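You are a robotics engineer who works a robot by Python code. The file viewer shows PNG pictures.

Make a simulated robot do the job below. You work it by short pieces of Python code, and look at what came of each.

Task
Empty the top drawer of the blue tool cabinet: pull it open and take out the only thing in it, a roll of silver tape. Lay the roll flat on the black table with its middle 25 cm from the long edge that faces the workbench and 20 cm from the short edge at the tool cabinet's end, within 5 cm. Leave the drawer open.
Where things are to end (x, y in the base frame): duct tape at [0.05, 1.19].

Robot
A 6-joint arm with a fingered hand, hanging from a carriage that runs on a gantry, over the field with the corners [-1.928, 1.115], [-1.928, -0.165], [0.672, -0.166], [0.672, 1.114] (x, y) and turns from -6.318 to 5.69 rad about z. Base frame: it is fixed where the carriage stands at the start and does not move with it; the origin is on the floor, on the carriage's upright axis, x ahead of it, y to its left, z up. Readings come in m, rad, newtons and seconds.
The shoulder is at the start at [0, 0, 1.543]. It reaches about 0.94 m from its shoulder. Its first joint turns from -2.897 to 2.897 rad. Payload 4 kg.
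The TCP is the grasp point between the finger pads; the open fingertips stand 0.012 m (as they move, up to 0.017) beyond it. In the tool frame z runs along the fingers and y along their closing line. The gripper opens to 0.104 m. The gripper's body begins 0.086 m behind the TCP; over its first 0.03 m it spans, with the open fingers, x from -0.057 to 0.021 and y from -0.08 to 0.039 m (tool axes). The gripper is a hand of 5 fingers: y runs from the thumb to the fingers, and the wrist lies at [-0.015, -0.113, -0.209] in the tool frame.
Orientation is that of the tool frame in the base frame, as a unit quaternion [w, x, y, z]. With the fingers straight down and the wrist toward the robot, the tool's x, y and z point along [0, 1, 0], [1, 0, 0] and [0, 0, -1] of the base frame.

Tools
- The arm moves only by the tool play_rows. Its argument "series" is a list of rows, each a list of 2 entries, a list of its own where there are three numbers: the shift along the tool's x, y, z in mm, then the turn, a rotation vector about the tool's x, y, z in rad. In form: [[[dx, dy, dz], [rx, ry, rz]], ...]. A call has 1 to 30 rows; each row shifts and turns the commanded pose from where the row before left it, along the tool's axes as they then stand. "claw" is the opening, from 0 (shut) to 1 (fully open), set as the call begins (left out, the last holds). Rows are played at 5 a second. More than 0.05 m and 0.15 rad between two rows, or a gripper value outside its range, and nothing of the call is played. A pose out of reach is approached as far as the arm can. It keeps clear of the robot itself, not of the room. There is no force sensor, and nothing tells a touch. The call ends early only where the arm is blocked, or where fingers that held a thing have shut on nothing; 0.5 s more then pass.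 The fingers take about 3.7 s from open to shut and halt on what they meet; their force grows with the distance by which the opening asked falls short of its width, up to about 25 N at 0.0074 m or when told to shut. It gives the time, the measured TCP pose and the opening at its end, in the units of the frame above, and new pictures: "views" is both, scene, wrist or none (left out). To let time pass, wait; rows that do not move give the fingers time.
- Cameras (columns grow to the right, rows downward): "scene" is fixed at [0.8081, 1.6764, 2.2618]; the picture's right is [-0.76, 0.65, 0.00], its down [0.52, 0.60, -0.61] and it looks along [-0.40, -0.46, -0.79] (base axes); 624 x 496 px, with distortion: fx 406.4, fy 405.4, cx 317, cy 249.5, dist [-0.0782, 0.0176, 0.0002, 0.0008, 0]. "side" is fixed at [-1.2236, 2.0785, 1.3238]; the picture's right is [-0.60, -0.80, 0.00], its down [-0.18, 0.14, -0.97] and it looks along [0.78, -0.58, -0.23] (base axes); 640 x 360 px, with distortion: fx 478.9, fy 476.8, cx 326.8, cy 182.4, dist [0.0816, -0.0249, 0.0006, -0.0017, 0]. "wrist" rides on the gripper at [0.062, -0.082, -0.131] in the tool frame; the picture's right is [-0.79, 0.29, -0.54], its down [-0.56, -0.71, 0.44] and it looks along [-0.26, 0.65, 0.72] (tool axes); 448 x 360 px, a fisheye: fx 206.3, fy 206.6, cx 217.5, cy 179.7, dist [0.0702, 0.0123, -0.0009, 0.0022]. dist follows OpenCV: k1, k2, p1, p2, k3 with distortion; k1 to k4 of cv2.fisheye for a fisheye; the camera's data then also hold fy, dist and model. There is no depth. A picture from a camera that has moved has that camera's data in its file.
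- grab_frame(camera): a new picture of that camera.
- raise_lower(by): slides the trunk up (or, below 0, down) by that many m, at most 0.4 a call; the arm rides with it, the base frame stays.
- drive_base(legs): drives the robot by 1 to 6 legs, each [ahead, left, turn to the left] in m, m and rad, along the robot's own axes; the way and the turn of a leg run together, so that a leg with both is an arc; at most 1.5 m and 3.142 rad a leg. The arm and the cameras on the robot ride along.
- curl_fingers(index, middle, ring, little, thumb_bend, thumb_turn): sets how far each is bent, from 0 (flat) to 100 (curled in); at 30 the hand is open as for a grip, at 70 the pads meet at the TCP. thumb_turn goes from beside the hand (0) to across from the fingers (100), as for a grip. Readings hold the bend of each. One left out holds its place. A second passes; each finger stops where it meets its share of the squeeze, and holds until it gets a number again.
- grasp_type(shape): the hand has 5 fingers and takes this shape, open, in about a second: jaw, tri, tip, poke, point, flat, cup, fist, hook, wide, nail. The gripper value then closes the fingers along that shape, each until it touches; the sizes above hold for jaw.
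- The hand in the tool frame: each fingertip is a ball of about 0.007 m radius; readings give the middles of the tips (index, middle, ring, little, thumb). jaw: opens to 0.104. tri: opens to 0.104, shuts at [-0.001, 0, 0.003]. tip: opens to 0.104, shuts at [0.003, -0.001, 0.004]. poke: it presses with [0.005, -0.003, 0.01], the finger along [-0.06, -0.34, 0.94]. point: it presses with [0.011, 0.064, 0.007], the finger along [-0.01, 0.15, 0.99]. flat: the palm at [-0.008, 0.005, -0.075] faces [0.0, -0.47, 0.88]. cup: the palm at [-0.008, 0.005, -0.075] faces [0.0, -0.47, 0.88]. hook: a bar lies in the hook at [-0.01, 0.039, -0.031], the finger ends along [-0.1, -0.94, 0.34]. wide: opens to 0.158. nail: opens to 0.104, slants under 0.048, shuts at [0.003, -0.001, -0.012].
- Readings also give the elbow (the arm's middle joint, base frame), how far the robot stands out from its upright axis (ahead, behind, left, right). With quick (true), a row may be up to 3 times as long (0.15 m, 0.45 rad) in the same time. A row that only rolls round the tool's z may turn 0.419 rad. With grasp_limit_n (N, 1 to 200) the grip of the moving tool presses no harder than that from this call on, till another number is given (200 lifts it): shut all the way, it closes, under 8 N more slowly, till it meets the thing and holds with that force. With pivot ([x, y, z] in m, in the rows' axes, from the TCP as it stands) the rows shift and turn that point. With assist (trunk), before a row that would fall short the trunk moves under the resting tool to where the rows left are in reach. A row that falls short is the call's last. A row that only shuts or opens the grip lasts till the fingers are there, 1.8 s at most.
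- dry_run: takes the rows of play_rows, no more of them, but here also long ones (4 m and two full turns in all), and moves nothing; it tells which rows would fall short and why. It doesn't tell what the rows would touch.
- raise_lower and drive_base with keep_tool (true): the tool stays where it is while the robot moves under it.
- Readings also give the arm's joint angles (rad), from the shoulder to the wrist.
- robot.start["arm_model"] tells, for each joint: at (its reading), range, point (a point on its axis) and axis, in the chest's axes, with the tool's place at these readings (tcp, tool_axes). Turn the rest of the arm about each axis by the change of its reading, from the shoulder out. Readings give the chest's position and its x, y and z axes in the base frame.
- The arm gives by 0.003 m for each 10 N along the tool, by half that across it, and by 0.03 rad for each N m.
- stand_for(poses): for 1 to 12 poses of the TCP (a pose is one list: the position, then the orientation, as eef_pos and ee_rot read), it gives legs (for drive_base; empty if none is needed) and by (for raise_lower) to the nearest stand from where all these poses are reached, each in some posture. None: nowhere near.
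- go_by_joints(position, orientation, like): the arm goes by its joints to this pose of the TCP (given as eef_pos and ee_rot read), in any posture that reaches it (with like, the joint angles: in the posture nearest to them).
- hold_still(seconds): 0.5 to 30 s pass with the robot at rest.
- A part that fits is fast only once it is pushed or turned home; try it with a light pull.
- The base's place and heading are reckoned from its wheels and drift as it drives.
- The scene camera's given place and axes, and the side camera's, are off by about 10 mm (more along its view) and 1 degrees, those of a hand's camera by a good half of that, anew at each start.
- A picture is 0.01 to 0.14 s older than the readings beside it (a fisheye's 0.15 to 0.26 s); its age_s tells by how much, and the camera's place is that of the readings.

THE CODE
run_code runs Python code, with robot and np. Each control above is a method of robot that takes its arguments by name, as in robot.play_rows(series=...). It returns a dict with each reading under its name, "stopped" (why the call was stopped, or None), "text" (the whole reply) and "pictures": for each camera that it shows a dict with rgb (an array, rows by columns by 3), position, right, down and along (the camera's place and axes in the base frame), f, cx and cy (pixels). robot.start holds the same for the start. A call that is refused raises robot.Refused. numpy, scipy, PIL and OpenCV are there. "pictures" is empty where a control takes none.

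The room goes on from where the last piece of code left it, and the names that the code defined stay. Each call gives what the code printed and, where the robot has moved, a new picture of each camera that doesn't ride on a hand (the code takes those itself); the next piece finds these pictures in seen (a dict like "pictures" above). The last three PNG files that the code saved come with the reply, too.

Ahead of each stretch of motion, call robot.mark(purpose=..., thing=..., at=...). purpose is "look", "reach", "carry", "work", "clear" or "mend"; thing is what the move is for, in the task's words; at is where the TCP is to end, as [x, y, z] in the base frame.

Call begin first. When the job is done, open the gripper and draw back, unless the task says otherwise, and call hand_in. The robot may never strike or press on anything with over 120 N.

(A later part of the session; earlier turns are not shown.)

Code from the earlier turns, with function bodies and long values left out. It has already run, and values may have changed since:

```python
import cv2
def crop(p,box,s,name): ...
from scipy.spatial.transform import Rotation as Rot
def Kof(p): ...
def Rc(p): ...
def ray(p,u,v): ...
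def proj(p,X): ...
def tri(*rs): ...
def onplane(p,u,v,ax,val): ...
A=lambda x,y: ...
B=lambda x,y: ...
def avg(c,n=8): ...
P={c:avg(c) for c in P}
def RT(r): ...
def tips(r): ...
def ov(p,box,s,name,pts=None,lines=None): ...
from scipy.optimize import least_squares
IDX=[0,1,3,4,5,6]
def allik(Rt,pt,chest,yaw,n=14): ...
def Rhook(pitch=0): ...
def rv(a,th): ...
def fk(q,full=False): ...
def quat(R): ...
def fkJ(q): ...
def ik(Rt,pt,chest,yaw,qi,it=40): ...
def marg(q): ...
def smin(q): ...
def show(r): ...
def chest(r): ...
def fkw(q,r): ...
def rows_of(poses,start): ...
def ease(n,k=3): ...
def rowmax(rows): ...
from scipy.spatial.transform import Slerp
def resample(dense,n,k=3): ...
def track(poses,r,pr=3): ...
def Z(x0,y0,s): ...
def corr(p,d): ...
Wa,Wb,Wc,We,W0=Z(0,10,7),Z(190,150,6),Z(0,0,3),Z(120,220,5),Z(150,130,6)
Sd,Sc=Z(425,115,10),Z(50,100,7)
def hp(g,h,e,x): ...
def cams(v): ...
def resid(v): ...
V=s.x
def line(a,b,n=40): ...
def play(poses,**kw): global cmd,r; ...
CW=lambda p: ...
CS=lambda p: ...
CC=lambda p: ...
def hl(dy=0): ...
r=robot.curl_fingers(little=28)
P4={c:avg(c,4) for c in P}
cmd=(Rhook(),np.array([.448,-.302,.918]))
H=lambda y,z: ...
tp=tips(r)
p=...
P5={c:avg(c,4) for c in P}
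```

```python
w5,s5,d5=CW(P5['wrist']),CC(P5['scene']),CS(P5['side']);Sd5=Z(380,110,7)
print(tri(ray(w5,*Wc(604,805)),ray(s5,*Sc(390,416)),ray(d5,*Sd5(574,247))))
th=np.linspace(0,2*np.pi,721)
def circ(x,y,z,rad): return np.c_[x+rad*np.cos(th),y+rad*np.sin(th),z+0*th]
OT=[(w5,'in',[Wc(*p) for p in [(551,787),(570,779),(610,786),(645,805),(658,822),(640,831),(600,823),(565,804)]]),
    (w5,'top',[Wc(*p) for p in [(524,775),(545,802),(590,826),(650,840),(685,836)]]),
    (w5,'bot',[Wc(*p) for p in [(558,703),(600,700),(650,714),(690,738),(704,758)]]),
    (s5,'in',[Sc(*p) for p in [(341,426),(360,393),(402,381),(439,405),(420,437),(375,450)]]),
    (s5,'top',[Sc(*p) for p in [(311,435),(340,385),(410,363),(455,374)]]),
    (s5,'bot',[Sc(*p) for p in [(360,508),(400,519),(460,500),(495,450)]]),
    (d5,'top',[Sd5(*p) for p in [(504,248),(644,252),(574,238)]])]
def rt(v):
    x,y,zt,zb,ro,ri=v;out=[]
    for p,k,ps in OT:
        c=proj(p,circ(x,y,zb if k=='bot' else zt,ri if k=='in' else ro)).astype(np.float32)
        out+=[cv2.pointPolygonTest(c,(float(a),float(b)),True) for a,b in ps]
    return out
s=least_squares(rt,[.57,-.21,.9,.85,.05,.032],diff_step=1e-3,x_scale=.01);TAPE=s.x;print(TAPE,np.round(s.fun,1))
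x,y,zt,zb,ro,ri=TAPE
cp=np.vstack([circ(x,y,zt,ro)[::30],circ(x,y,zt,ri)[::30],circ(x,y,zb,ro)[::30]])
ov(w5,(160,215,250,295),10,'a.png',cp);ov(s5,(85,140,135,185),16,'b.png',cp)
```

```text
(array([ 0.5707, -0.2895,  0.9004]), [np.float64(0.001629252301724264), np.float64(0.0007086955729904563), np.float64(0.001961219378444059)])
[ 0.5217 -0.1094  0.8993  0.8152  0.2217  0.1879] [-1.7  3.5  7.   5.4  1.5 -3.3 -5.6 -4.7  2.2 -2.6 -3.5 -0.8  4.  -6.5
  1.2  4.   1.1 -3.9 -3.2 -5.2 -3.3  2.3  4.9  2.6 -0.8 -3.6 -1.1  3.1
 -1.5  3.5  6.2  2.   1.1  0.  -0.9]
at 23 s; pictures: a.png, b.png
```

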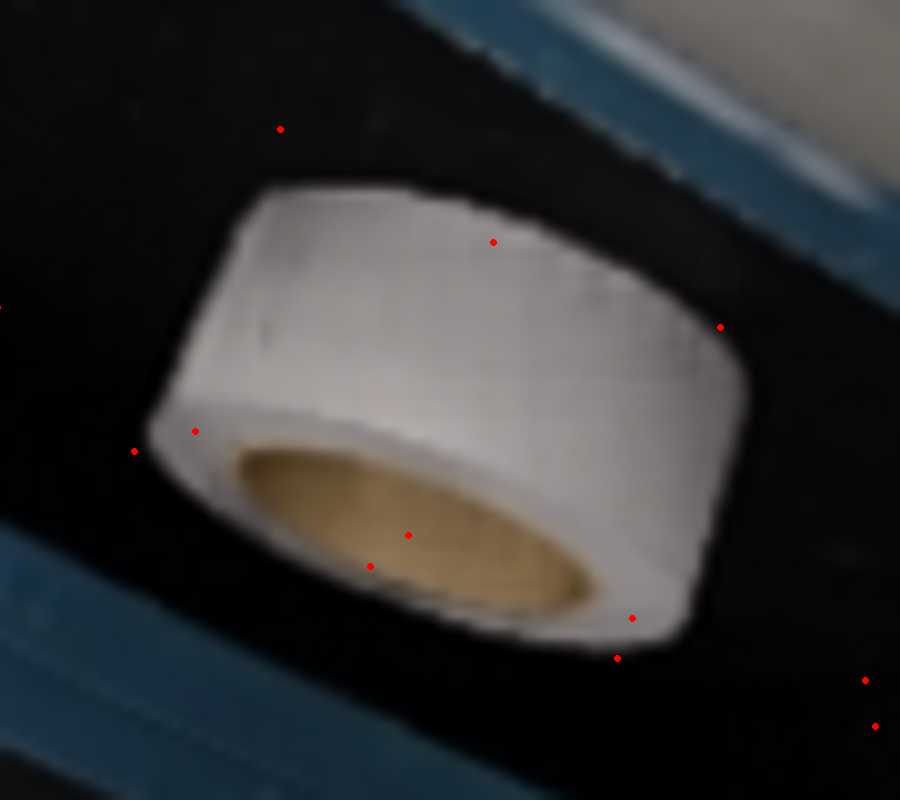

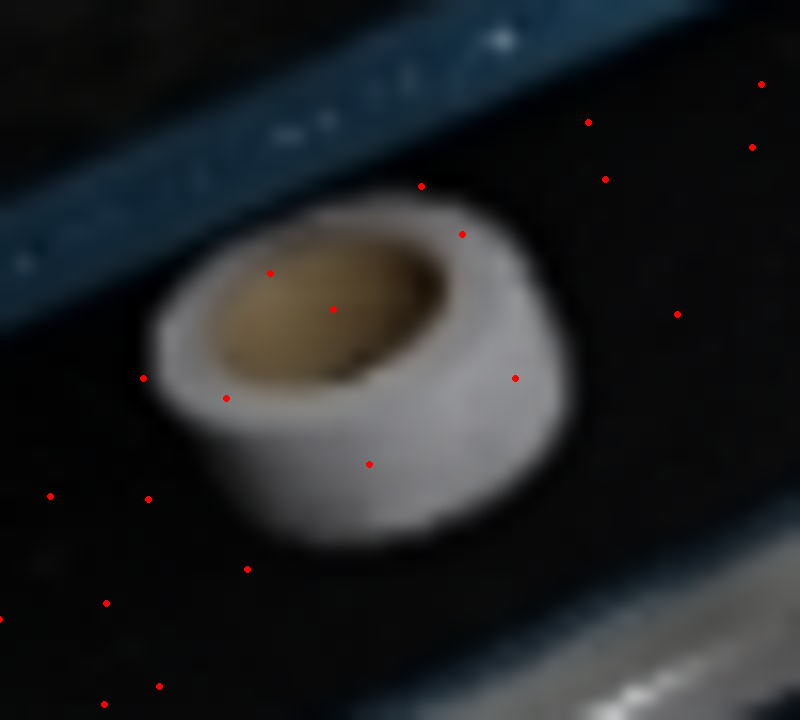

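```python
s=least_squares(rt,[.5707,-.2895,.9,.852,.055,.038],diff_step=1e-3,x_scale=.01);TAPE=s.x;print(TAPE,np.round(s.fun,1))
x,y,zt,zb,ro,ri=TAPE
cp=np.vstack([circ(x,y,zt,ro)[::30],circ(x,y,zt,ri)[::30],circ(x,y,zb,ro)[::30]])
ov(w5,(160,215,250,295),10,'a.png',cp);ov(s5,(85,140,135,185),16,'b.png',cp)
print('cab top corners',tri(ray(w5,*Wc(784,987)),ray(s5,*Sc(57,457))),tri(ray(s5,*A(62,330)),ray(w5,*Wc(400,875))),onplane(s5,*A(62,330),2,.975),onplane(d5,*B(863,380),0,.115))
print('lip',onplane(w5,*Wc(520,452),2,.927),onplane(w5,*Wc(150,176),2,.927))
print(track([H(y,.943) for y in np.linspace(-.035,.12,6)],r,1))
```

```text
[ 0.5707 -0.2902  0.8997  0.8496  0.0589  0.0396] [ 0.6 -0.2 -1.3 -0.7  0.3 -0.3 -0.6 -0.1  0.3 -0.5 -0.6  0.  -0.2 -0.1
  0.  -0.2 -0.   0.5  0.5 -0.4 -0.1  0.7 -0.1  0.1 -0.  -0.6 -0.3 -0.
  0.6 -0.2 -0.3 -0.1  0.2  0.2 -0.4]
cab top corners (array([ 0.787 , -0.3131,  0.9688]), [np.float64(0.002798472751324293), np.float64(0.0027984727513242088)]) (array([ 0.6875, -0.9575,  0.9151]), [np.float64(0.10298243936017118), np.float64(0.10298243936017099)]) [ 0.7833 -0.7515  0.975 ] [ 0.115  -0.7694  0.967 ]
lip [ 0.3954 -0.0127  0.927 ] [ 0.281  -0.0101  0.927 ]
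0 [ 0.448 -0.035  0.943] [ 0.74 -0.92  0.    1.32  0.66  0.26 -2.36] 0.0 0.01 0.098
1 [ 0.448 -0.004  0.943] [ 0.84 -0.94  0.    1.3   0.61  0.35 -2.41] 0.0 0.09 0.095
2 [0.448 0.027 0.943] [ 0.92 -0.96  0.    1.26  0.57  0.44 -2.44] 0.0 0.09 0.092
3 [0.448 0.058 0.943] [ 0.99 -0.97  0.    1.21  0.54  0.52 -2.47] 0.0 0.09 0.088
4 [0.448 0.089 0.943] [ 1.04 -0.98  0.    1.15  0.52  0.61 -2.48] 0.0 0.09 0.082
5 [0.448 0.12  0.943] [ 1.09 -0.98  0.    1.08  0.51  0.71 -2.49] 0.0 0.09 0.075
(np.float64(2.5006105358552202e-05), np.float64(0.09408634493549695), np.float64(0.16724132958157822), np.float64(0.07517772562743347))
at 23 s; pictures: a.png, b.png
```

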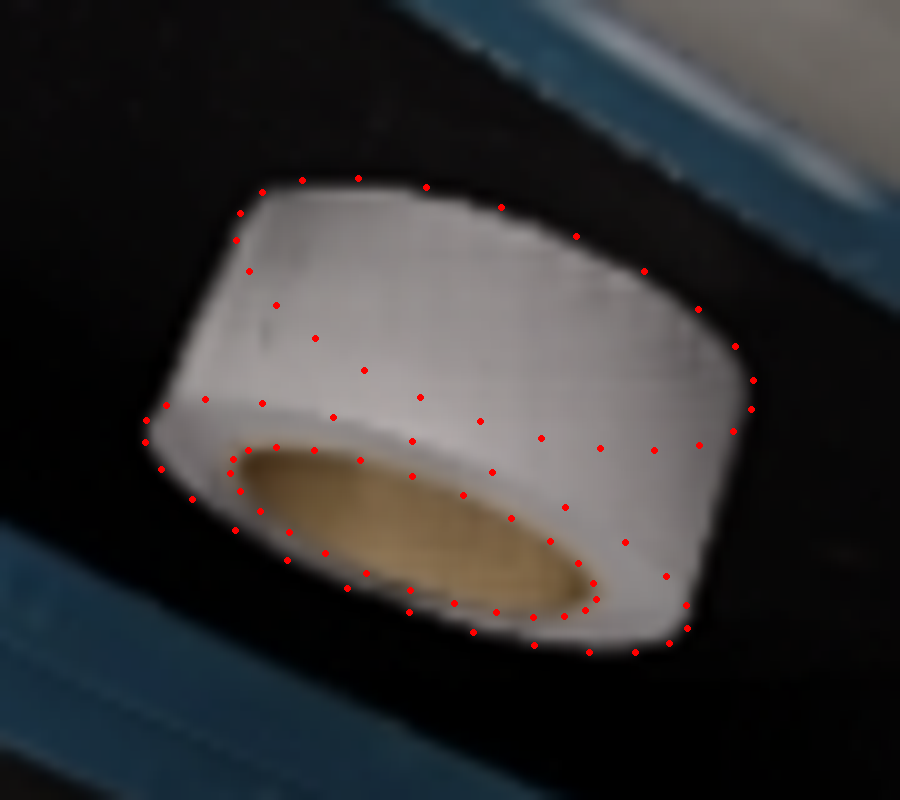

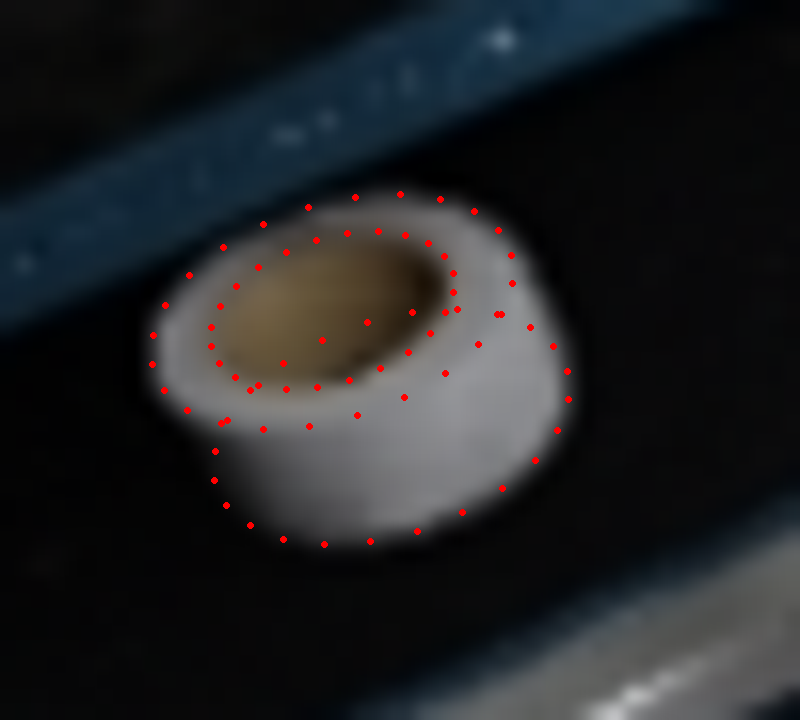

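```python
def lag(r):
    f=np.array(r['fingertips']);return cmd[1][1]-r['eef_pos'][1],f[0,2]+.0162,f[2,2]+.0162
for k in range(3):
    y0=cmd[1][1]
    play([H(y0+d,.943) for d in (.008,.017,.024)])
    L=lag(r);print('lag',L)
    if r['stopped'] or L[0]>.0065 or max(L[1:])>.004: break
P6={c:avg(c,4) for c in P}; r6=r
ov(CW(P6['wrist']),(0,0,448,360),3,'c.png',tips(r),hl(r['eef_pos'][1]+.3045)[:3])
crop(P6['scene'],(50,100,215,230),7,'a.png')
```

```text
{'stopped': None, 'time_s': 24.0, 'eef_pos': [0.449, -0.0127, 0.9428], 'ee_rot': [0.004, 0.0, -0.704, 0.71], 'finger_gap': 0.0351, 'shape': 'fingers', 'bend': [59.0, 53.0, 57.0, 29.0, 76.0, 13.0], 'fingertips': [[0.009, 0.0331, -0.0161], [-0.0101, 0.0374, -0.0106], [-0.029, 0.0325, -0.0162], [-0.0547, 0.0563, -0.02], [0.0488, 0.0495, -0.0422]], 'joint angles': [0.826, -0.927, 0.0, 1.293, 0.623, 0.337, -2.4], 'elbow': [0.4483, 0.2841, 1.3555], "joints allow a turn about the tool's z of": [0.873, -0.524], 'trunk travel left (down, up)': [-0.563, 0.035], 'robot x, y, heading': [0.6398, 0.0825, 0.003], 'stands out': [0.296, 0.268, 0.284, 0.111], 'chest position': [0.6359, 0.0809, 1.612]}
lag (np.float64(0.0016999999999999967), np.float64(9.99999999999994e-05), np.float64(0.0))
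{'stopped': None, 'time_s': 24.9, 'eef_pos': [0.45, 0.0104, 0.9438], 'ee_rot': [0.003, -0.001, -0.704, 0.71], 'finger_gap': 0.035, 'shape': 'fingers', 'bend': [58.0, 53.0, 57.0, 29.0, 76.0, 13.0], 'fingertips': [[0.0085, 0.0334, -0.0165], [-0.0101, 0.0374, -0.0106], [-0.029, 0.0325, -0.0162], [-0.0547, 0.0563, -0.02], [0.0488, 0.0495, -0.0422]], 'joint angles': [0.89, -0.942, 0.0, 1.272, 0.59, 0.405, -2.431], 'elbow': [0.4568, 0.2992, 1.3634], "joints allow a turn about the tool's z of": [0.873, -0.524], 'trunk travel left (down, up)': [-0.563, 0.035], 'robot x, y, heading': [0.6397, 0.0825, 0.003], 'stands out': [0.296, 0.265, 0.3, 0.111], 'chest position': [0.6359, 0.0807, 1.612]}
lag (np.float64(0.002599999999999998), np.float64(-0.00030000000000000165), np.float64(0.0))
{'stopped': None, 'time_s': 25.9, 'eef_pos': [0.4491, 0.0361, 0.9446], 'ee_rot': [0.002, 0.001, -0.704, 0.711], 'finger_gap': 0.0352, 'shape': 'fingers', 'bend': [58.0, 53.0, 56.0, 29.0, 76.0, 13.0], 'fingertips': [[0.0085, 0.0334, -0.0165], [-0.0101, 0.0374, -0.0106], [-0.029, 0.0325, -0.0162], [-0.0547, 0.0563, -0.02], [0.0488, 0.0495, -0.0422]], 'joint angles': [0.948, -0.956, 0.0, 1.243, 0.564, 0.471, -2.456], 'elbow': [0.4705, 0.3117, 1.3653], "joints allow a turn about the tool's z of": [0.873, -0.524], 'trunk travel left (down, up)': [-0.563, 0.035], 'robot x, y, heading': [0.6398, 0.0825, 0.003], 'stands out': [0.296, 0.265, 0.313, 0.111], 'chest position': [0.6359, 0.0807, 1.612]}
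lag (np.float64(0.000899999999999998), np.float64(-0.00030000000000000165), np.float64(0.0))
at 26 s; pictures: scene, side, c.png, a.png
```

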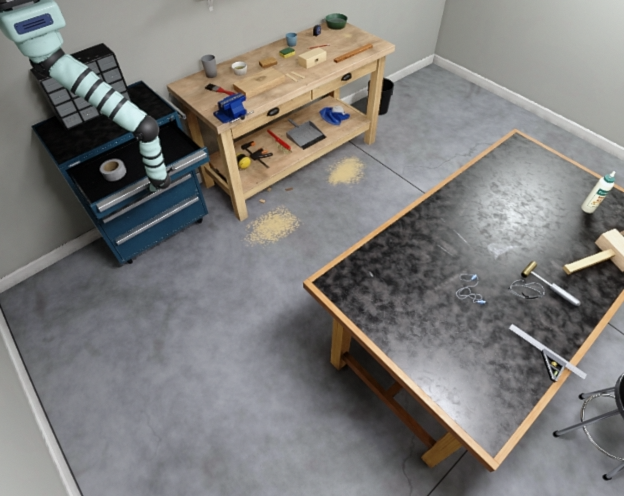

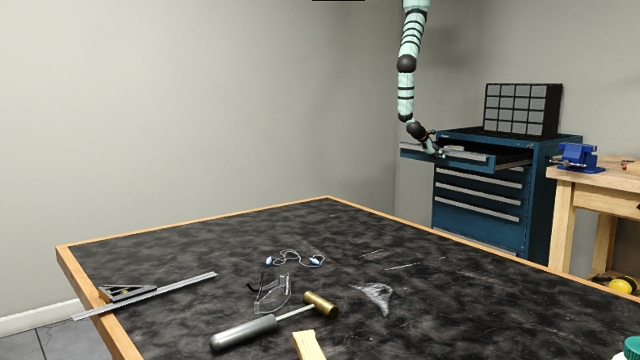

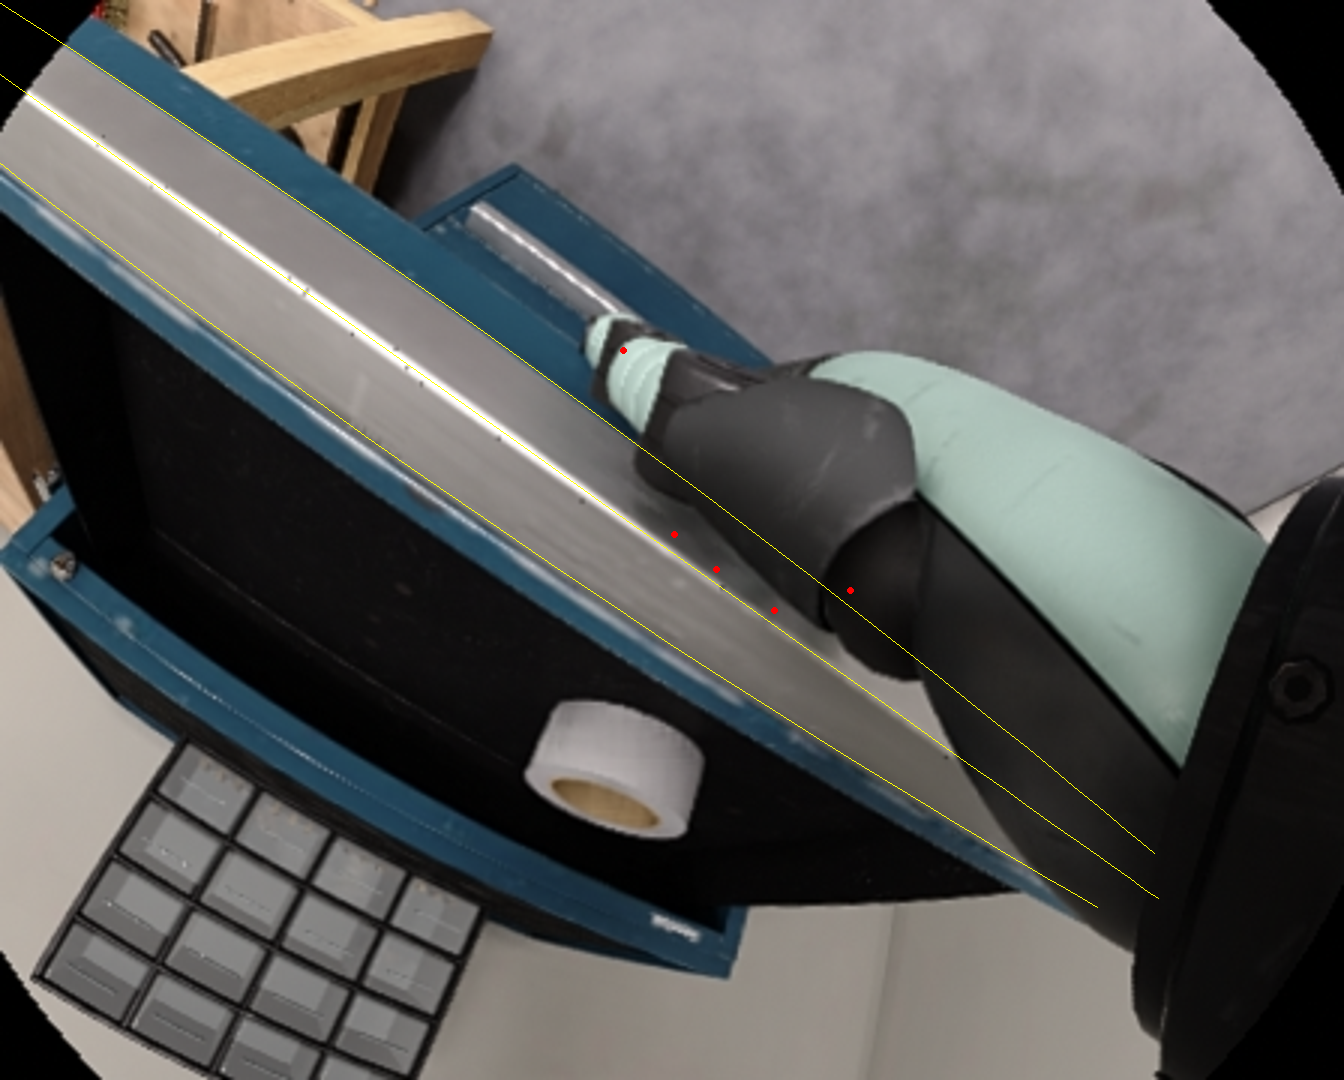

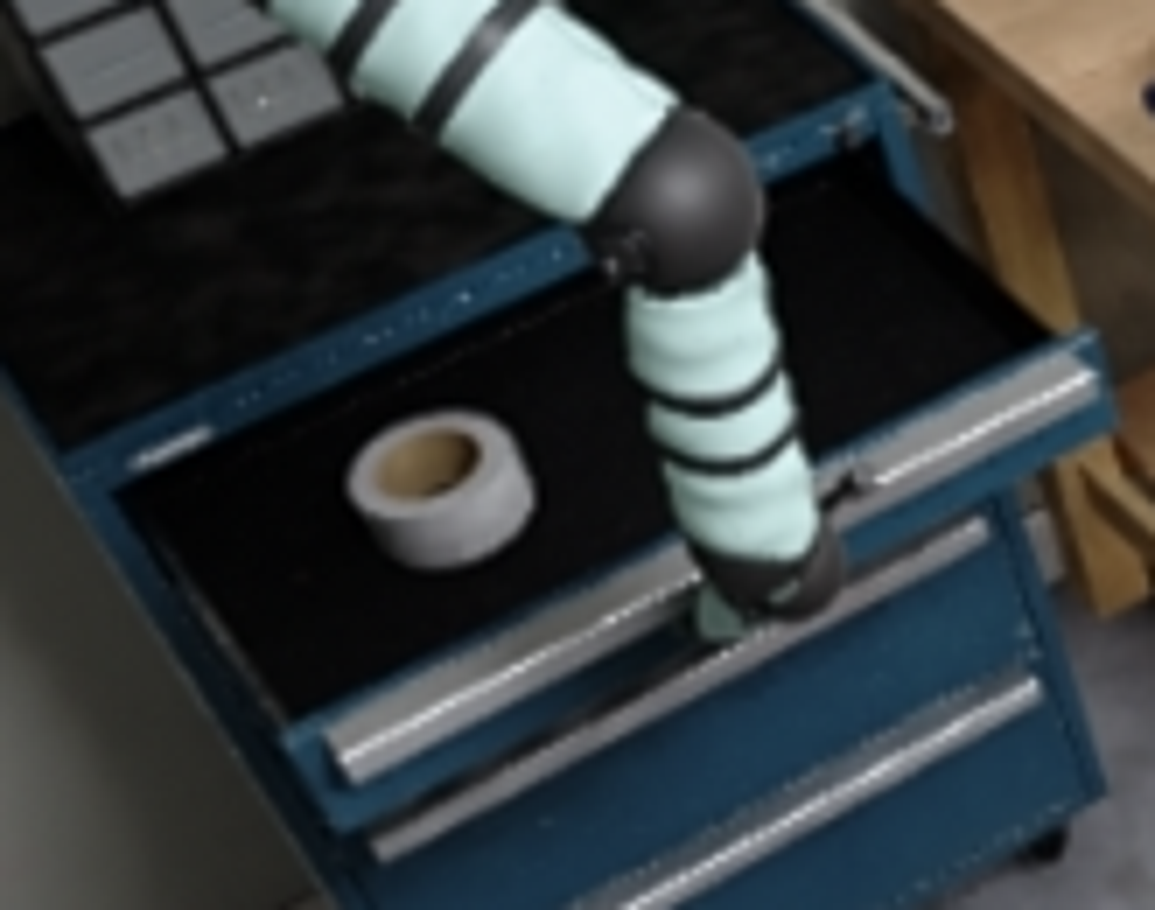

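```python
robot.mark(purpose='clear',thing='top drawer of the blue tool cabinet',at=[0.448,0.105,0.92])
play([H(.0335,.940),H(.0325,.931),H(.033,.921),H(.037,.915),H(.052,.914),H(.075,.914),H(.095,.917),H(.105,.922)])
c,yaw=chest(r)
TC=np.array([.5705,-.2155])
def Rdown(a): 
    y=np.array([np.cos(a),np.sin(a),0]);z=np.array([0,0,-1.]);return np.array([np.cross(y,z),y,z]).T
def G(a,z,TC_=None):
    R=Rdown(a);t=np.r_[TC if TC_ is None else TC_,z]+R@[.004,.048,0];return R,t
for a in (-.3,0,.4,.8,1.2,1.57,2.2,2.8,3.14):
    for z in (.874,1.0):
        print(a,z,[(q.round(2),round(marg(q),2),round(smin(q),3)) for q in allik(*G(a,z),c,yaw,10)])
```

```text
{'stopped': None, 'time_s': 28.0, 'eef_pos': [0.4495, 0.1053, 0.9213], 'ee_rot': [-0.002, 0.001, 0.707, -0.707], 'finger_gap': 0.035, 'shape': 'fingers', 'bend': [60.0, 53.0, 58.0, 29.0, 76.0, 13.0], 'fingertips': [[0.0091, 0.0345, -0.0165], [-0.0101, 0.0374, -0.0106], [-0.0288, 0.0316, -0.016], [-0.0547, 0.0563, -0.02], [0.0488, 0.0495, -0.0422]], 'joint angles': [1.08, -0.902, 0.0, 0.976, 0.531, 0.716, -2.459], 'elbow': [0.5077, 0.3168, 1.3481], "joints allow a turn about the tool's z of": [0.524, -0.698], 'trunk travel left (down, up)': [-0.563, 0.035], 'robot x, y, heading': [0.6397, 0.0824, 0.003], 'stands out': [0.296, 0.264, 0.32, 0.111], 'chest position': [0.6359, 0.081, 1.612]}
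-0.3 0.874 [(array([ 2.24,  0.13,  0.  ,  0.95, -1.25, -0.94, -0.84]), np.float64(0.22), np.float64(0.086))]
-0.3 1.0 []
0 0.874 [(array([ 2.21,  0.22,  0.  ,  0.79, -1.33, -1.05, -1.01]), np.float64(0.13), np.float64(0.071))]
0 1.0 []
0.4 0.874 [(array([ 2.14,  0.33,  0.  ,  0.61, -1.37, -1.22, -1.29]), np.float64(0.1), np.float64(0.057))]
0.4 1.0 []
0.8 0.874 [(array([ 2.07,  0.38,  0.  ,  0.53, -1.33, -1.4 , -1.59]), np.float64(0.13), np.float64(0.05)), (array([-1.22, -1.08,  0.  ,  1.04,  0.31,  0.62,  0.53]), np.float64(0.07), np.float64(0.08))]
0.8 1.0 []
1.2 0.874 [(array([ 1.99,  0.36,  0.  ,  0.57, -1.26, -1.6 , -1.92]), np.float64(0.2), np.float64(0.043)), (array([-1.33, -1.09,  0.  ,  1.04,  0.1 ,  0.69,  0.17]), np.float64(0.06), np.float64(0.083))]
1.2 1.0 []
1.57 0.874 [(array([-1.44, -1.09,  0.  ,  1.05, -0.1 ,  0.68, -0.16]), np.float64(0.06), np.float64(0.085))]
1.57 1.0 []
2.2 0.874 [(array([-1.6 , -1.08,  0.  ,  1.11, -0.39,  0.49, -0.69]), np.float64(0.07), np.float64(0.087))]
2.2 1.0 []
2.8 0.874 [(array([ 1.32,  0.14,  0.  ,  0.91,  1.37, -1.04,  0.93]), np.float64(0.1), np.float64(0.081))]
2.8 1.0 []
3.14 0.874 [(array([ 1.31,  0.03,  0.  ,  1.09,  1.22, -0.9 ,  0.76]), np.float64(0.25), np.float64(0.1))]
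3.14 1.0 []
at 28 s; pictures: scene, side
```

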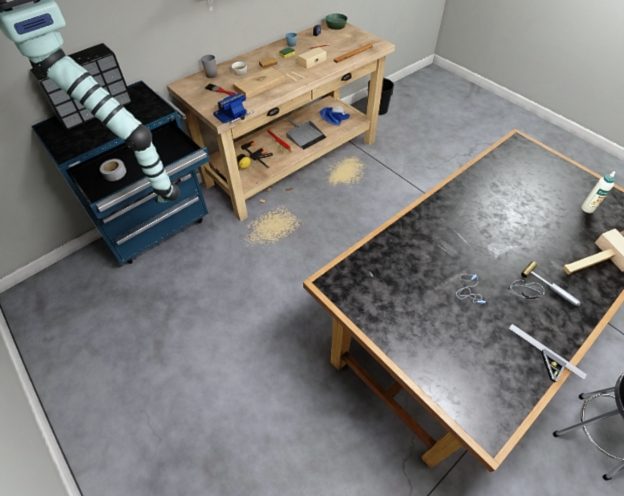

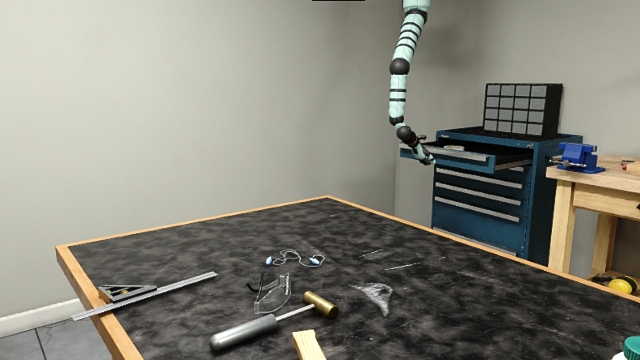

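```python
P7={c_:avg(c_,4) for c_ in P}; r7=r
def tapepts(x,y,zt=.899,zb=.851): return np.vstack([circ(x,y,zt,.058)[::30],circ(x,y,zt,.038)[::30],circ(x,y,zb,.058)[::30]])
ov(CC(P7['scene']),(88,148,138,193),16,'b.png',tapepts(*TC))
for da in (.3,.45,.6,.75):
    for z in (.874,.95,1.0):
        print(da,z,[(q.round(2),round(marg(q),2),round(smin(q),3)) for q in allik(*G(np.pi+da,z),c,yaw,10)])
```

```text
0.3 0.874 [(array([ 1.34, -0.07,  0.  ,  1.22,  1.03, -0.79,  0.62]), np.float64(0.44), np.float64(0.113))]
0.3 0.95 []
0.3 1.0 []
0.45 0.874 [(array([ 1.38, -0.11,  0.  ,  1.27,  0.91, -0.74,  0.55]), np.float64(0.56), np.float64(0.107))]
0.45 0.95 [(array([ 1.33, -0.15,  0.  ,  1.58,  1.19, -0.88,  0.22]), np.float64(0.27), np.float64(0.086))]
0.45 1.0 []
0.6 0.874 [(array([ 1.42, -0.15,  0.  ,  1.32,  0.78, -0.69,  0.47]), np.float64(0.69), np.float64(0.1))]
0.6 0.95 []
0.6 1.0 []
0.75 0.874 [(array([ 1.49, -0.18,  0.  ,  1.36,  0.63, -0.64,  0.38]), np.float64(0.83), np.float64(0.093))]
0.75 0.95 [(array([ 1.44, -0.24,  0.  ,  1.67,  0.82, -0.84,  0.17]), np.float64(0.64), np.float64(0.077))]
0.75 1.0 [(array([ 1.4 , -0.24,  0.  ,  1.84,  1.03, -0.94, -0.05]), np.float64(0.43), np.float64(0.063))]
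at 28 s; pictures: b.png
```

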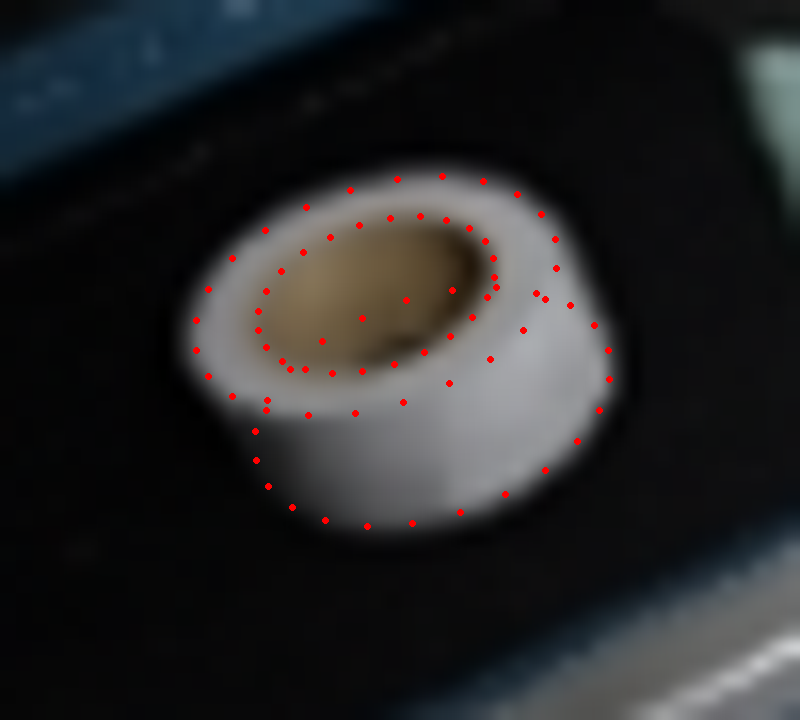

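```python
from scipy.optimize import minimize
AG=np.pi+.7
qa,e=ik(*cmd,c,yaw,r['joint angles'])
hov=G(AG,.945)
qb,e=ik(*hov,c,yaw,[1.44,-.24,0,1.67,.82,-.84,.17]);print(qa,qb,e)
HP=np.array([[.011,.06,.004,.01],[-.01,.06,.005,.01],[-.031,.06,0,.01],[-.055,.056,-.018,.01],[0,-.06,.003,.01],[0,-.03,.008,.01],[0,.03,.008,.01],[.049,.05,-.042,.01],[.03,0,-.005,.01],
 [.01,.03,-.075,.02],[-.045,.02,-.08,.02],[0,-.03,-.08,.025],[-.015,-.06,-.14,.045],[-.015,-.113,-.209,.05],[.062,-.082,-.131,.028]])
BX=[((.13,.005,.83),(.77,.064,.932)),((.13,-.32,.83),(.77,.02,.895)),((.11,-.78,0),(.79,-.312,.972)),((.2,-.78,.9),(.68,-.57,1.27))]
def clear(R,t,HP=HP,BX=BX):
    X=HP[:,:3]@R.T+t
    return np.array([(np.linalg.norm(np.maximum(D,0),axis=1)+np.minimum(D.max(1),0)-HP[:,3]).min() for D in [np.maximum(np.array(lo)-X,X-np.array(hi)) for lo,hi in BX]])
def qpath(w,s):
    q=qa+(qb-qa)*s;q[IDX]+=w[:6]*np.sin(np.pi*s)+w[6:]*np.sin(2*np.pi*s);return q
SS=np.linspace(0,1,25)
def cost(w):
    qs=np.array([qpath(w,s) for s in SS]);ps=[fkw(q,r) for q in qs]
    cl=np.array([clear(*p).min() for p in ps]);need=.025+.025*np.sin(np.pi*SS)
    T=np.array([p[1] for p in ps])
    return np.r_[np.diff(qs,axis=0).ravel(),8*np.diff(T,axis=0).ravel(),60*np.maximum(need-cl,0),[10*max(0,.09-marg(q)) for q in qs]]
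s=least_squares(cost,np.r_[0,-.3,0,.5,np.zeros(8)],max_nfev=60);w=s.x;print(w)
dense=[fkw(qpath(w,s_),r) for s_ in np.linspace(0,1,200)]
poses=resample(dense,28,3);poses[-1]=hov
for p in poses: print(p[1],clear(*p))
rows=rows_of(poses,cmd);m=rowmax(rows);print(m);tk=track(poses,r,1);print(tk)
d=robot.dry_run(series=rows)['text'];print(d)
```

```text
[ 1.0734 -0.906   0.      0.9776  0.5327  0.7152 -2.4546] [ 1.4201 -0.2249  0.      1.6401  0.8717 -0.8339  0.1983] 1.774831435699669e-06
[ 0.2237 -0.488   0.4079  0.0391  0.4938  0.1218 -0.0055  0.0555 -0.248
  0.0881  0.1497 -0.1547]
[0.4446 0.1091 0.9302] [0.0264 0.0706 0.4024 0.6604]
[0.4388 0.1176 0.9465] [0.0332 0.0772 0.4092 0.6673]
[0.4328 0.1286 0.9692] [0.0386 0.0842 0.4146 0.6726]
[0.4293 0.1351 0.988 ] [0.0388 0.0915 0.4143 0.6723]
[0.4267 0.137  1.0028] [0.0406 0.097  0.4094 0.6674]
[0.4245 0.1353 1.0145] [0.0434 0.1009 0.4012 0.6592]
[0.4222 0.1309 1.0237] [0.0452 0.1027 0.3914 0.6489]
[0.42   0.1245 1.0312] [0.0466 0.1026 0.3807 0.6371]
[0.4179 0.1166 1.0372] [0.0505 0.103  0.3696 0.6245]
[0.4162 0.1072 1.0422] [0.0554 0.1045 0.3584 0.6113]
[0.4149 0.0967 1.0462] [0.0481 0.1048 0.3473 0.5978]
[0.4142 0.0852 1.0496] [0.0474 0.0997 0.3364 0.5842]
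[0.4142 0.0726 1.0523] [0.0548 0.099  0.3249 0.5704]
[0.415  0.0591 1.0544] [0.0649 0.1033 0.3122 0.5566]
[0.4166 0.0447 1.056 ] [0.0754 0.1124 0.2978 0.5427]
[0.4191 0.0293 1.0569] [0.0868 0.1232 0.2825 0.5287]
[0.4225 0.0129 1.0572] [0.0911 0.1281 0.267  0.5132]
[ 0.4268 -0.0044  1.0565] [0.0934 0.1298 0.251  0.4951]
[ 0.4322 -0.0227  1.0546] [0.0959 0.1307 0.2343 0.4764]
[ 0.4387 -0.0422  1.0508] [0.0891 0.1261 0.2163 0.4571]
[ 0.4463 -0.0632  1.0447] [0.082  0.118  0.1962 0.4368]
[ 0.4552 -0.0861  1.0352] [0.0794 0.108  0.173  0.4138]
[ 0.4657 -0.1116  1.0217] [0.0847 0.0954 0.1455 0.3862]
[ 0.4783 -0.1405  1.0036] [0.1004 0.08   0.113  0.3552]
[ 0.4937 -0.1735  0.9822] [0.1273 0.0627 0.0767 0.3201]
[ 0.5128 -0.2103  0.9609] [0.1638 0.0449 0.0372 0.2814]
[ 0.528  -0.2363  0.9494] [0.1916 0.0353 0.0113 0.2544]
[ 0.5364 -0.2495  0.945 ] [0.2061 0.032  0.005  0.2408]
(np.float64(46.60754123529796), np.float64(0.14742894627582467))
0 [0.445 0.109 0.93 ] [ 1.09 -0.92  0.    0.99  0.55  0.73 -2.41] 0.0 0.05 0.066
1 [0.439 0.118 0.946] [ 1.14 -0.94  0.    1.    0.59  0.77 -2.33] 0.0 0.09 0.065
2 [0.433 0.129 0.969] [ 1.19 -0.97  0.    1.04  0.65  0.81 -2.19] 0.0 0.13 0.064
3 [0.429 0.135 0.988] [ 1.25 -0.99  0.    1.08  0.69  0.84 -2.07] 0.0 0.13 0.065
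4 [0.427 0.137 1.003] [ 1.29 -1.01  0.    1.14  0.72  0.84 -1.94] 0.0 0.12 0.068
5 [0.424 0.135 1.014] [ 1.32 -1.03  0.    1.2   0.74  0.82 -1.83] 0.0 0.12 0.072
6 [0.422 0.131 1.024] [ 1.35 -1.04  0.    1.26  0.75  0.8  -1.72] 0.0 0.11 0.077
7 [0.42  0.125 1.031] [ 1.38 -1.05  0.    1.33  0.76  0.76 -1.61] 0.0 0.11 0.082
8 [0.418 0.117 1.037] [ 1.4  -1.06  0.    1.4   0.76  0.72 -1.5 ] 0.0 0.1 0.088
9 [0.416 0.107 1.042] [ 1.42 -1.06  0.    1.46  0.76  0.67 -1.4 ] 0.0 0.1 0.093
10 [0.415 0.097 1.046] [ 1.43 -1.07  0.    1.53  0.76  0.62 -1.3 ] 0.0 0.1 0.099
11 [0.414 0.085 1.05 ] [ 1.45 -1.06  0.    1.59  0.75  0.56 -1.2 ] 0.0 0.1 0.104
12 [0.414 0.073 1.052] [ 1.46 -1.06  0.    1.66  0.75  0.5  -1.1 ] 0.0 0.1 0.108
13 [0.415 0.059 1.054] [ 1.47 -1.05  0.    1.72  0.74  0.43 -1.01] 0.0 0.1 0.109
14 [0.417 0.045 1.056] [ 1.48 -1.04  0.    1.78  0.74  0.37 -0.91] 0.0 0.1 0.102
15 [0.419 0.029 1.057] [ 1.49 -1.03  0.    1.83  0.73  0.29 -0.81] 0.0 0.1 0.092
16 [0.422 0.013 1.057] [ 1.49 -1.01  0.    1.88  0.72  0.22 -0.72] 0.0 0.1 0.081
17 [ 0.427 -0.004  1.057] [ 1.5  -0.98  0.    1.93  0.72  0.14 -0.62] 0.0 0.1 0.069
18 [ 0.432 -0.023  1.055] [ 1.5  -0.95  0.    1.96  0.72  0.05 -0.52] 0.0 0.1 0.056
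19 [ 0.439 -0.042  1.051] [ 1.5  -0.91  0.    1.99  0.72 -0.04 -0.43] 0.0 0.1 0.043
20 [ 0.446 -0.063  1.045] [ 1.5  -0.86  0.    2.01  0.72 -0.14 -0.33] 0.0001 0.1 0.029
21 [ 0.455 -0.086  1.035] [ 1.51 -0.8   0.    2.01  0.72 -0.24 -0.24] 0.0001 0.1 0.013
22 [ 0.466 -0.112  1.022] [ 1.52 -0.72  0.    1.99  0.72 -0.34 -0.14] 0.0002 0.11 0.005
23 [ 0.478 -0.141  1.004] [ 1.48 -0.63  0.    1.95  0.76 -0.46 -0.05] 0.0 0.12 0.024
24 [ 0.494 -0.173  0.982] [ 1.46 -0.51  0.    1.87  0.79 -0.59  0.04] 0.0002 0.12 0.046
25 [ 0.513 -0.21   0.961] [ 1.44 -0.37  0.    1.76  0.83 -0.71  0.12] 0.0 0.14 0.066
26 [ 0.528 -0.236  0.949] [ 1.43 -0.27  0.    1.68  0.86 -0.79  0.17] 0.0 0.1 0.077
27 [ 0.536 -0.249  0.945] [ 1.42 -0.22  0.    1.64  0.87 -0.83  0.2 ] 0.0 0.05 0.08
(np.float64(0.00019461973269917343), np.float64(0.1365919582950263), np.float64(0.0860852237968488), np.float64(0.0046668797693915085))
every row is in reach
fingertips at the last pose, as now bent (base frame): [[0.516, -0.277, 0.962], [0.501, -0.266, 0.955], [0.493, -0.247, 0.961], [0.457, -0.243, 0.964], [0.53, -0.318, 0.987]]
at 28 s; pictures: scene, side
```

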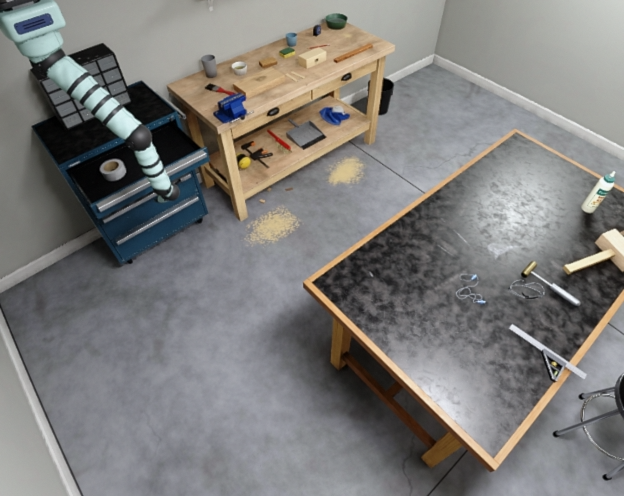

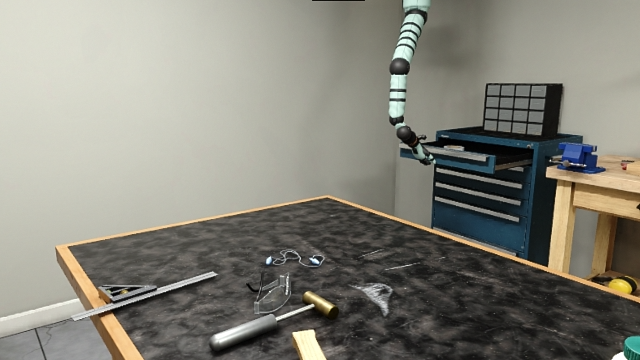

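```python
HP2=np.delete(HP,[7,8],0).copy();HP2[:4,1]=.04
print([clear(*p,HP2).round(3) for p in poses[-4:]],clear(*G(AG,.874),HP2),clear(*G(AG,.91),HP2))
poses=resample(dense,30,4);poses[-1]=hov
rows=rows_of(poses,cmd);m=rowmax(rows);d=robot.dry_run(series=rows)['text'];print(m,d)
if m[0]<50 and m[1]<.15 and d.startswith('every') and min(clear(*p,HP2).min() for p in poses)>.018:
    robot.mark(purpose='reach',thing='roll of silver tape',at=G(AG,.874)[1].round(3).tolist())
    r=robot.grasp_type(shape='jaw');show(r)
    play(poses,claw=.55)
    P8={c_:avg(c_,4) for c_ in P}; r8=r
    ov(CW(P8['wrist']),(0,0,448,360),3,'c.png',np.vstack([tips(r),tapepts(*TC)]))
    ov(CS(P8['side']),(400,90,540,190),8,'b.png',tips(r))
```

```text
[array([0.127, 0.063, 0.091, 0.349]), array([0.164, 0.045, 0.055, 0.313]), array([0.192, 0.035, 0.031, 0.287]), array([0.206, 0.032, 0.018, 0.274])] [ 0.1752 -0.039   0.0155  0.2735] [ 0.191  -0.003   0.0178  0.2735]
(np.float64(43.38608186965031), np.float64(0.14196968866627835)) every row is in reach
fingertips at the last pose, as now bent (base frame): [[0.516, -0.278, 0.961], [0.501, -0.266, 0.954], [0.494, -0.247, 0.96], [0.458, -0.243, 0.963], [0.53, -0.319, 0.986]]
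{'stopped': None, 'time_s': 28.9, 'eef_pos': [0.4495, 0.1049, 0.9213], 'ee_rot': [-0.002, 0.001, 0.707, -0.707], 'finger_gap': 0.096, 'shape': 'jaw', 'bend': [32.0, 31.0, 31.0, 31.0, 33.0, 93.0], 'fingertips': [[0.0112, 0.056, 0.0036], [-0.0101, 0.0585, 0.0033], [-0.0311, 0.0571, 0.0001], [-0.0554, 0.0554, -0.0177], [0.0088, -0.0551, 0.0027]], 'joint angles': [1.079, -0.902, 0.0, 0.974, 0.532, 0.716, -2.459], 'elbow': [0.5066, 0.3171, 1.3524], 'trunk travel left (down, up)': [-0.563, 0.035], 'robot x, y, heading': [0.6397, 0.0825, 0.003], 'stands out': [0.296, 0.264, 0.32, 0.111], 'chest position': [0.6359, 0.0811, 1.612]}
{'stopped': None, 'time_s': 35.8, 'eef_pos': [0.5367, -0.2478, 0.9445], 'ee_rot': [0.001, 0.906, -0.424, 0.0], 'finger_gap': 0.0568, 'shape': 'jaw', 'bend': [48.0, 48.0, 48.0, 48.0, 49.0, 100.0], 'fingertips': [[0.0091, 0.035, 0.0037], [-0.0096, 0.0357, 0.0042], [-0.0287, 0.0355, 0.0006], [-0.0506, 0.0362, -0.0116], [-0.0005, -0.0361, 0.0031]], 'joint angles': [1.415, -0.223, 0.0, 1.634, 0.876, -0.829, 0.206], 'elbow': [0.6249, 0.1271, 1.2378], "joints allow a turn about the tool's z of": [0.524, -1.745], 'trunk travel left (down, up)': [-0.563, 0.035], 'robot x, y, heading': [0.6397, 0.0825, 0.003], 'stands out': [0.296, 0.174, 0.11, 0.38], 'chest position': [0.6359, 0.0812, 1.6117]}
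at 36 s; pictures: scene, side, c.png, b.png
```

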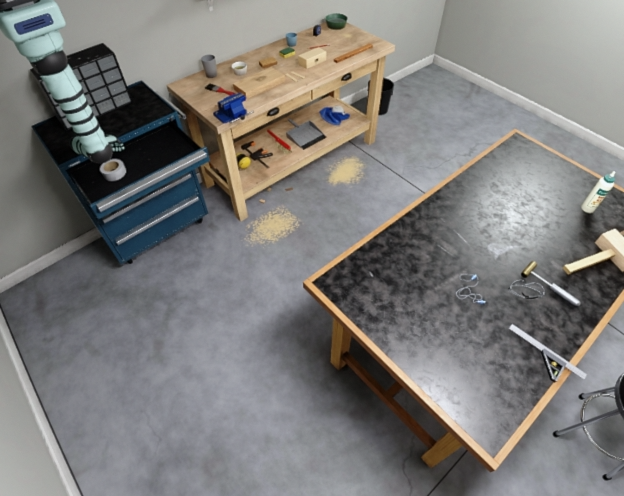

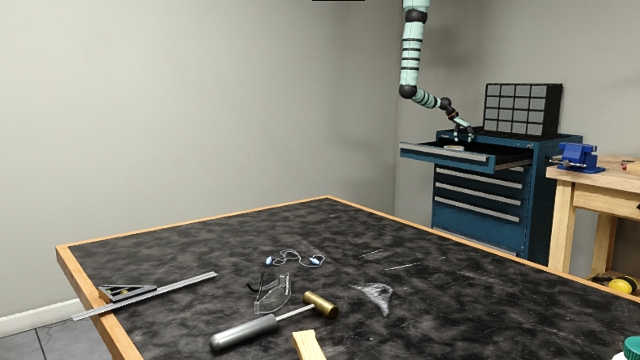

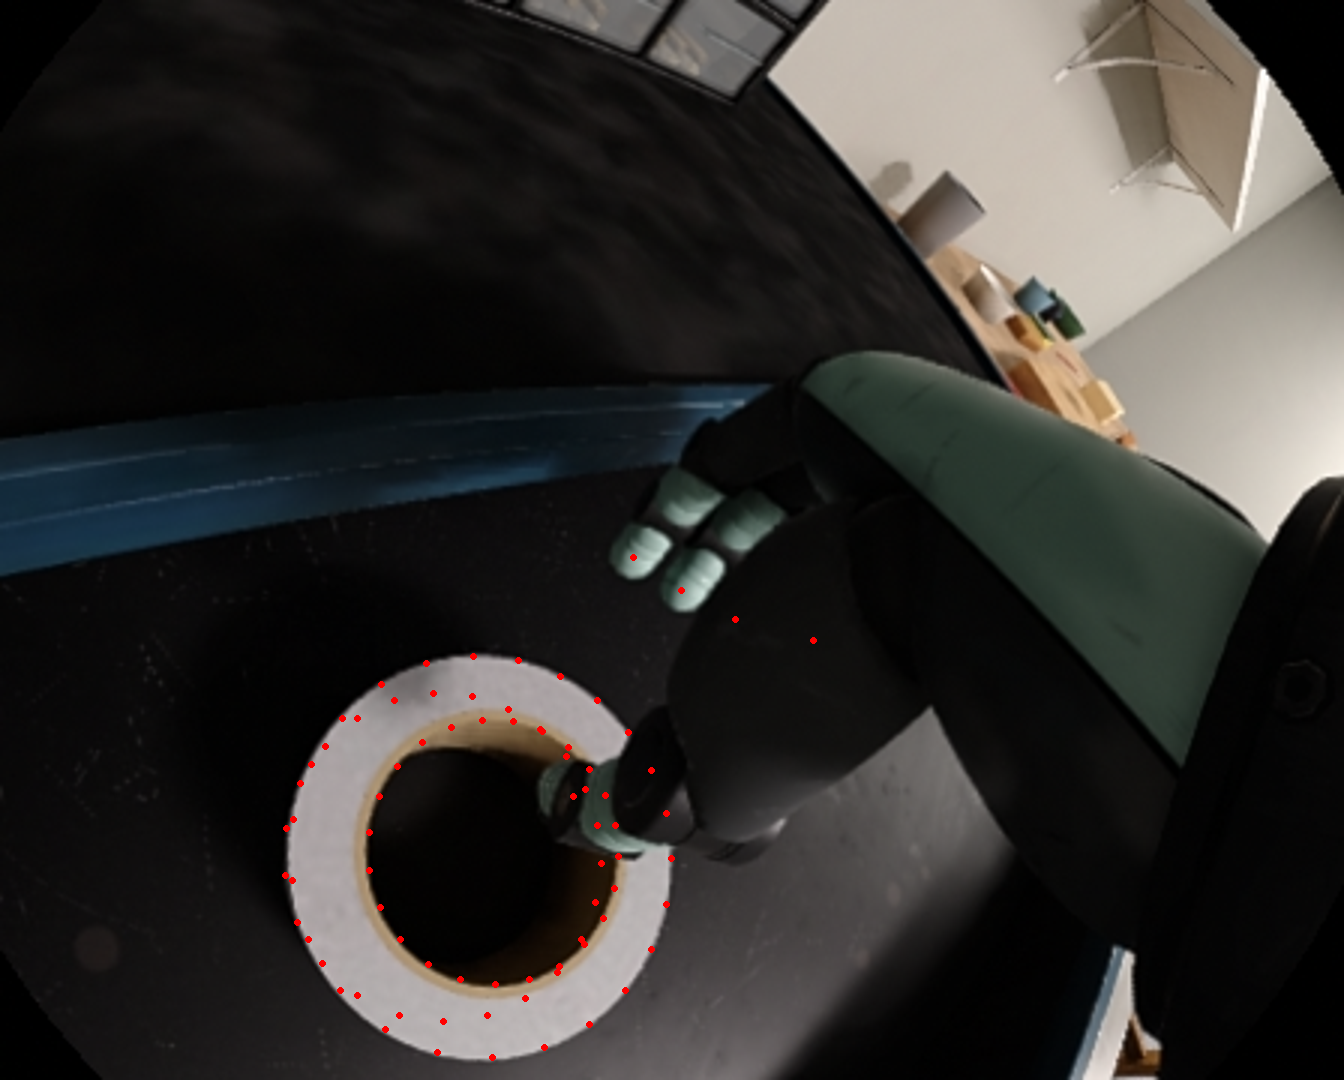

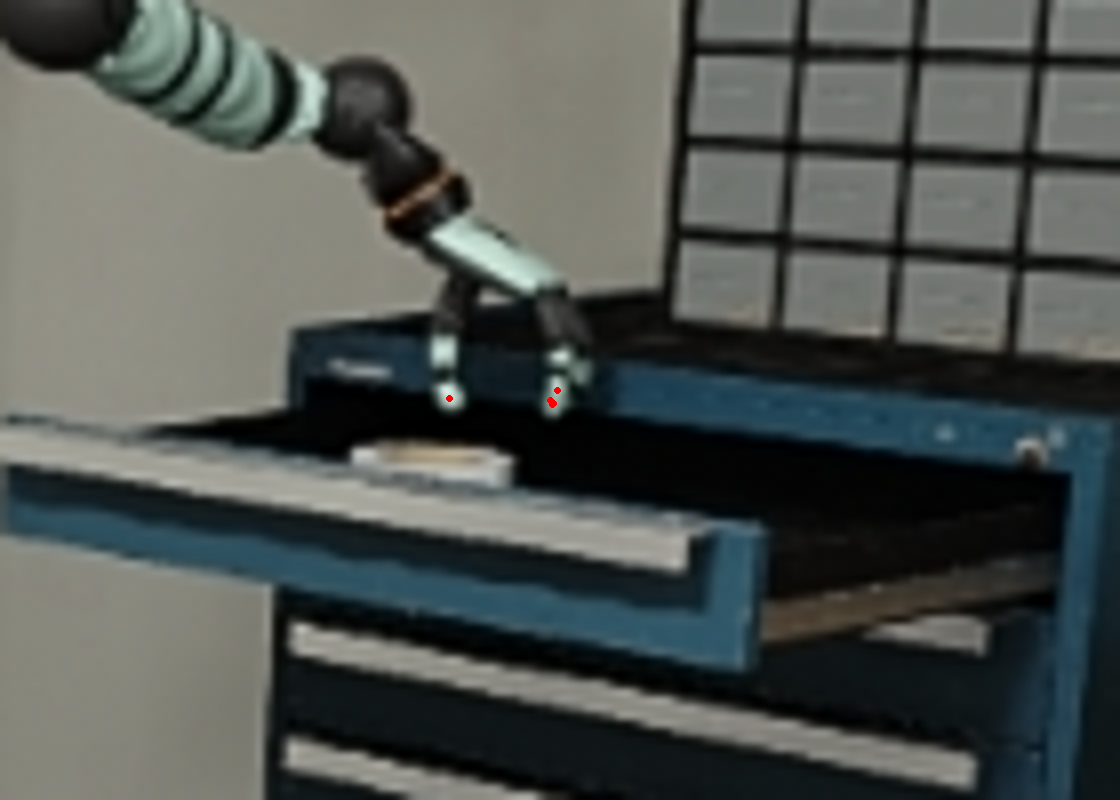

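```python
play(resample(line(cmd,G(AG,.874)),6,3))
play([cmd],claw=0)
P9={c_:avg(c_,2) for c_ in P}; r9=r
ov(CW(P9['wrist']),(0,0,448,360),3,'c.png',np.vstack([tips(r),tapepts(*TC)]))
```

```text
{'stopped': None, 'time_s': 37.4, 'eef_pos': [0.537, -0.2494, 0.8736], 'ee_rot': [0.002, 0.906, -0.424, -0.001], 'finger_gap': 0.0568, 'shape': 'jaw', 'bend': [48.0, 48.0, 48.0, 48.0, 49.0, 100.0], 'fingertips': [[0.0091, 0.035, 0.0037], [-0.0096, 0.0357, 0.0042], [-0.0287, 0.0355, 0.0006], [-0.0506, 0.0362, -0.0116], [-0.0005, -0.0361, 0.0031]], 'joint angles': [1.459, -0.169, 0.0, 1.34, 0.689, -0.649, 0.421], 'elbow': [0.6346, 0.107, 1.2379], "joints allow a turn about the tool's z of": [2.443, -2.618], 'trunk travel left (down, up)': [-0.563, 0.035], 'robot x, y, heading': [0.6397, 0.0825, 0.003], 'stands out': [0.296, 0.174, 0.097, 0.381], 'chest position': [0.6359, 0.0811, 1.6117]}
{'stopped': None, 'time_s': 39.9, 'eef_pos': [0.5369, -0.2492, 0.8733], 'ee_rot': [0.002, 0.906, -0.424, -0.001], 'finger_gap': 0.0106, 'shape': 'jaw', 'bend': [67.0, 66.0, 70.0, 70.0, 64.0, 100.0], 'fingertips': [[0.0075, 0.012, 0.004], [-0.0103, 0.0119, 0.0042], [-0.0263, 0.0069, 0.0002], [-0.0457, 0.0087, -0.0119], [-0.0001, -0.0131, 0.0022]], 'joint angles': [1.457, -0.169, 0.0, 1.339, 0.689, -0.648, 0.421], 'elbow': [0.6334, 0.1077, 1.2352], "joints allow a turn about the tool's z of": [2.443, -2.618], 'trunk travel left (down, up)': [-0.563, 0.035], 'robot x, y, heading': [0.6397, 0.0825, 0.003], 'stands out': [0.296, 0.16, 0.097, 0.371], 'chest position': [0.6359, 0.0811, 1.6117]}
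at 40 s; pictures: scene, side, c.png
```

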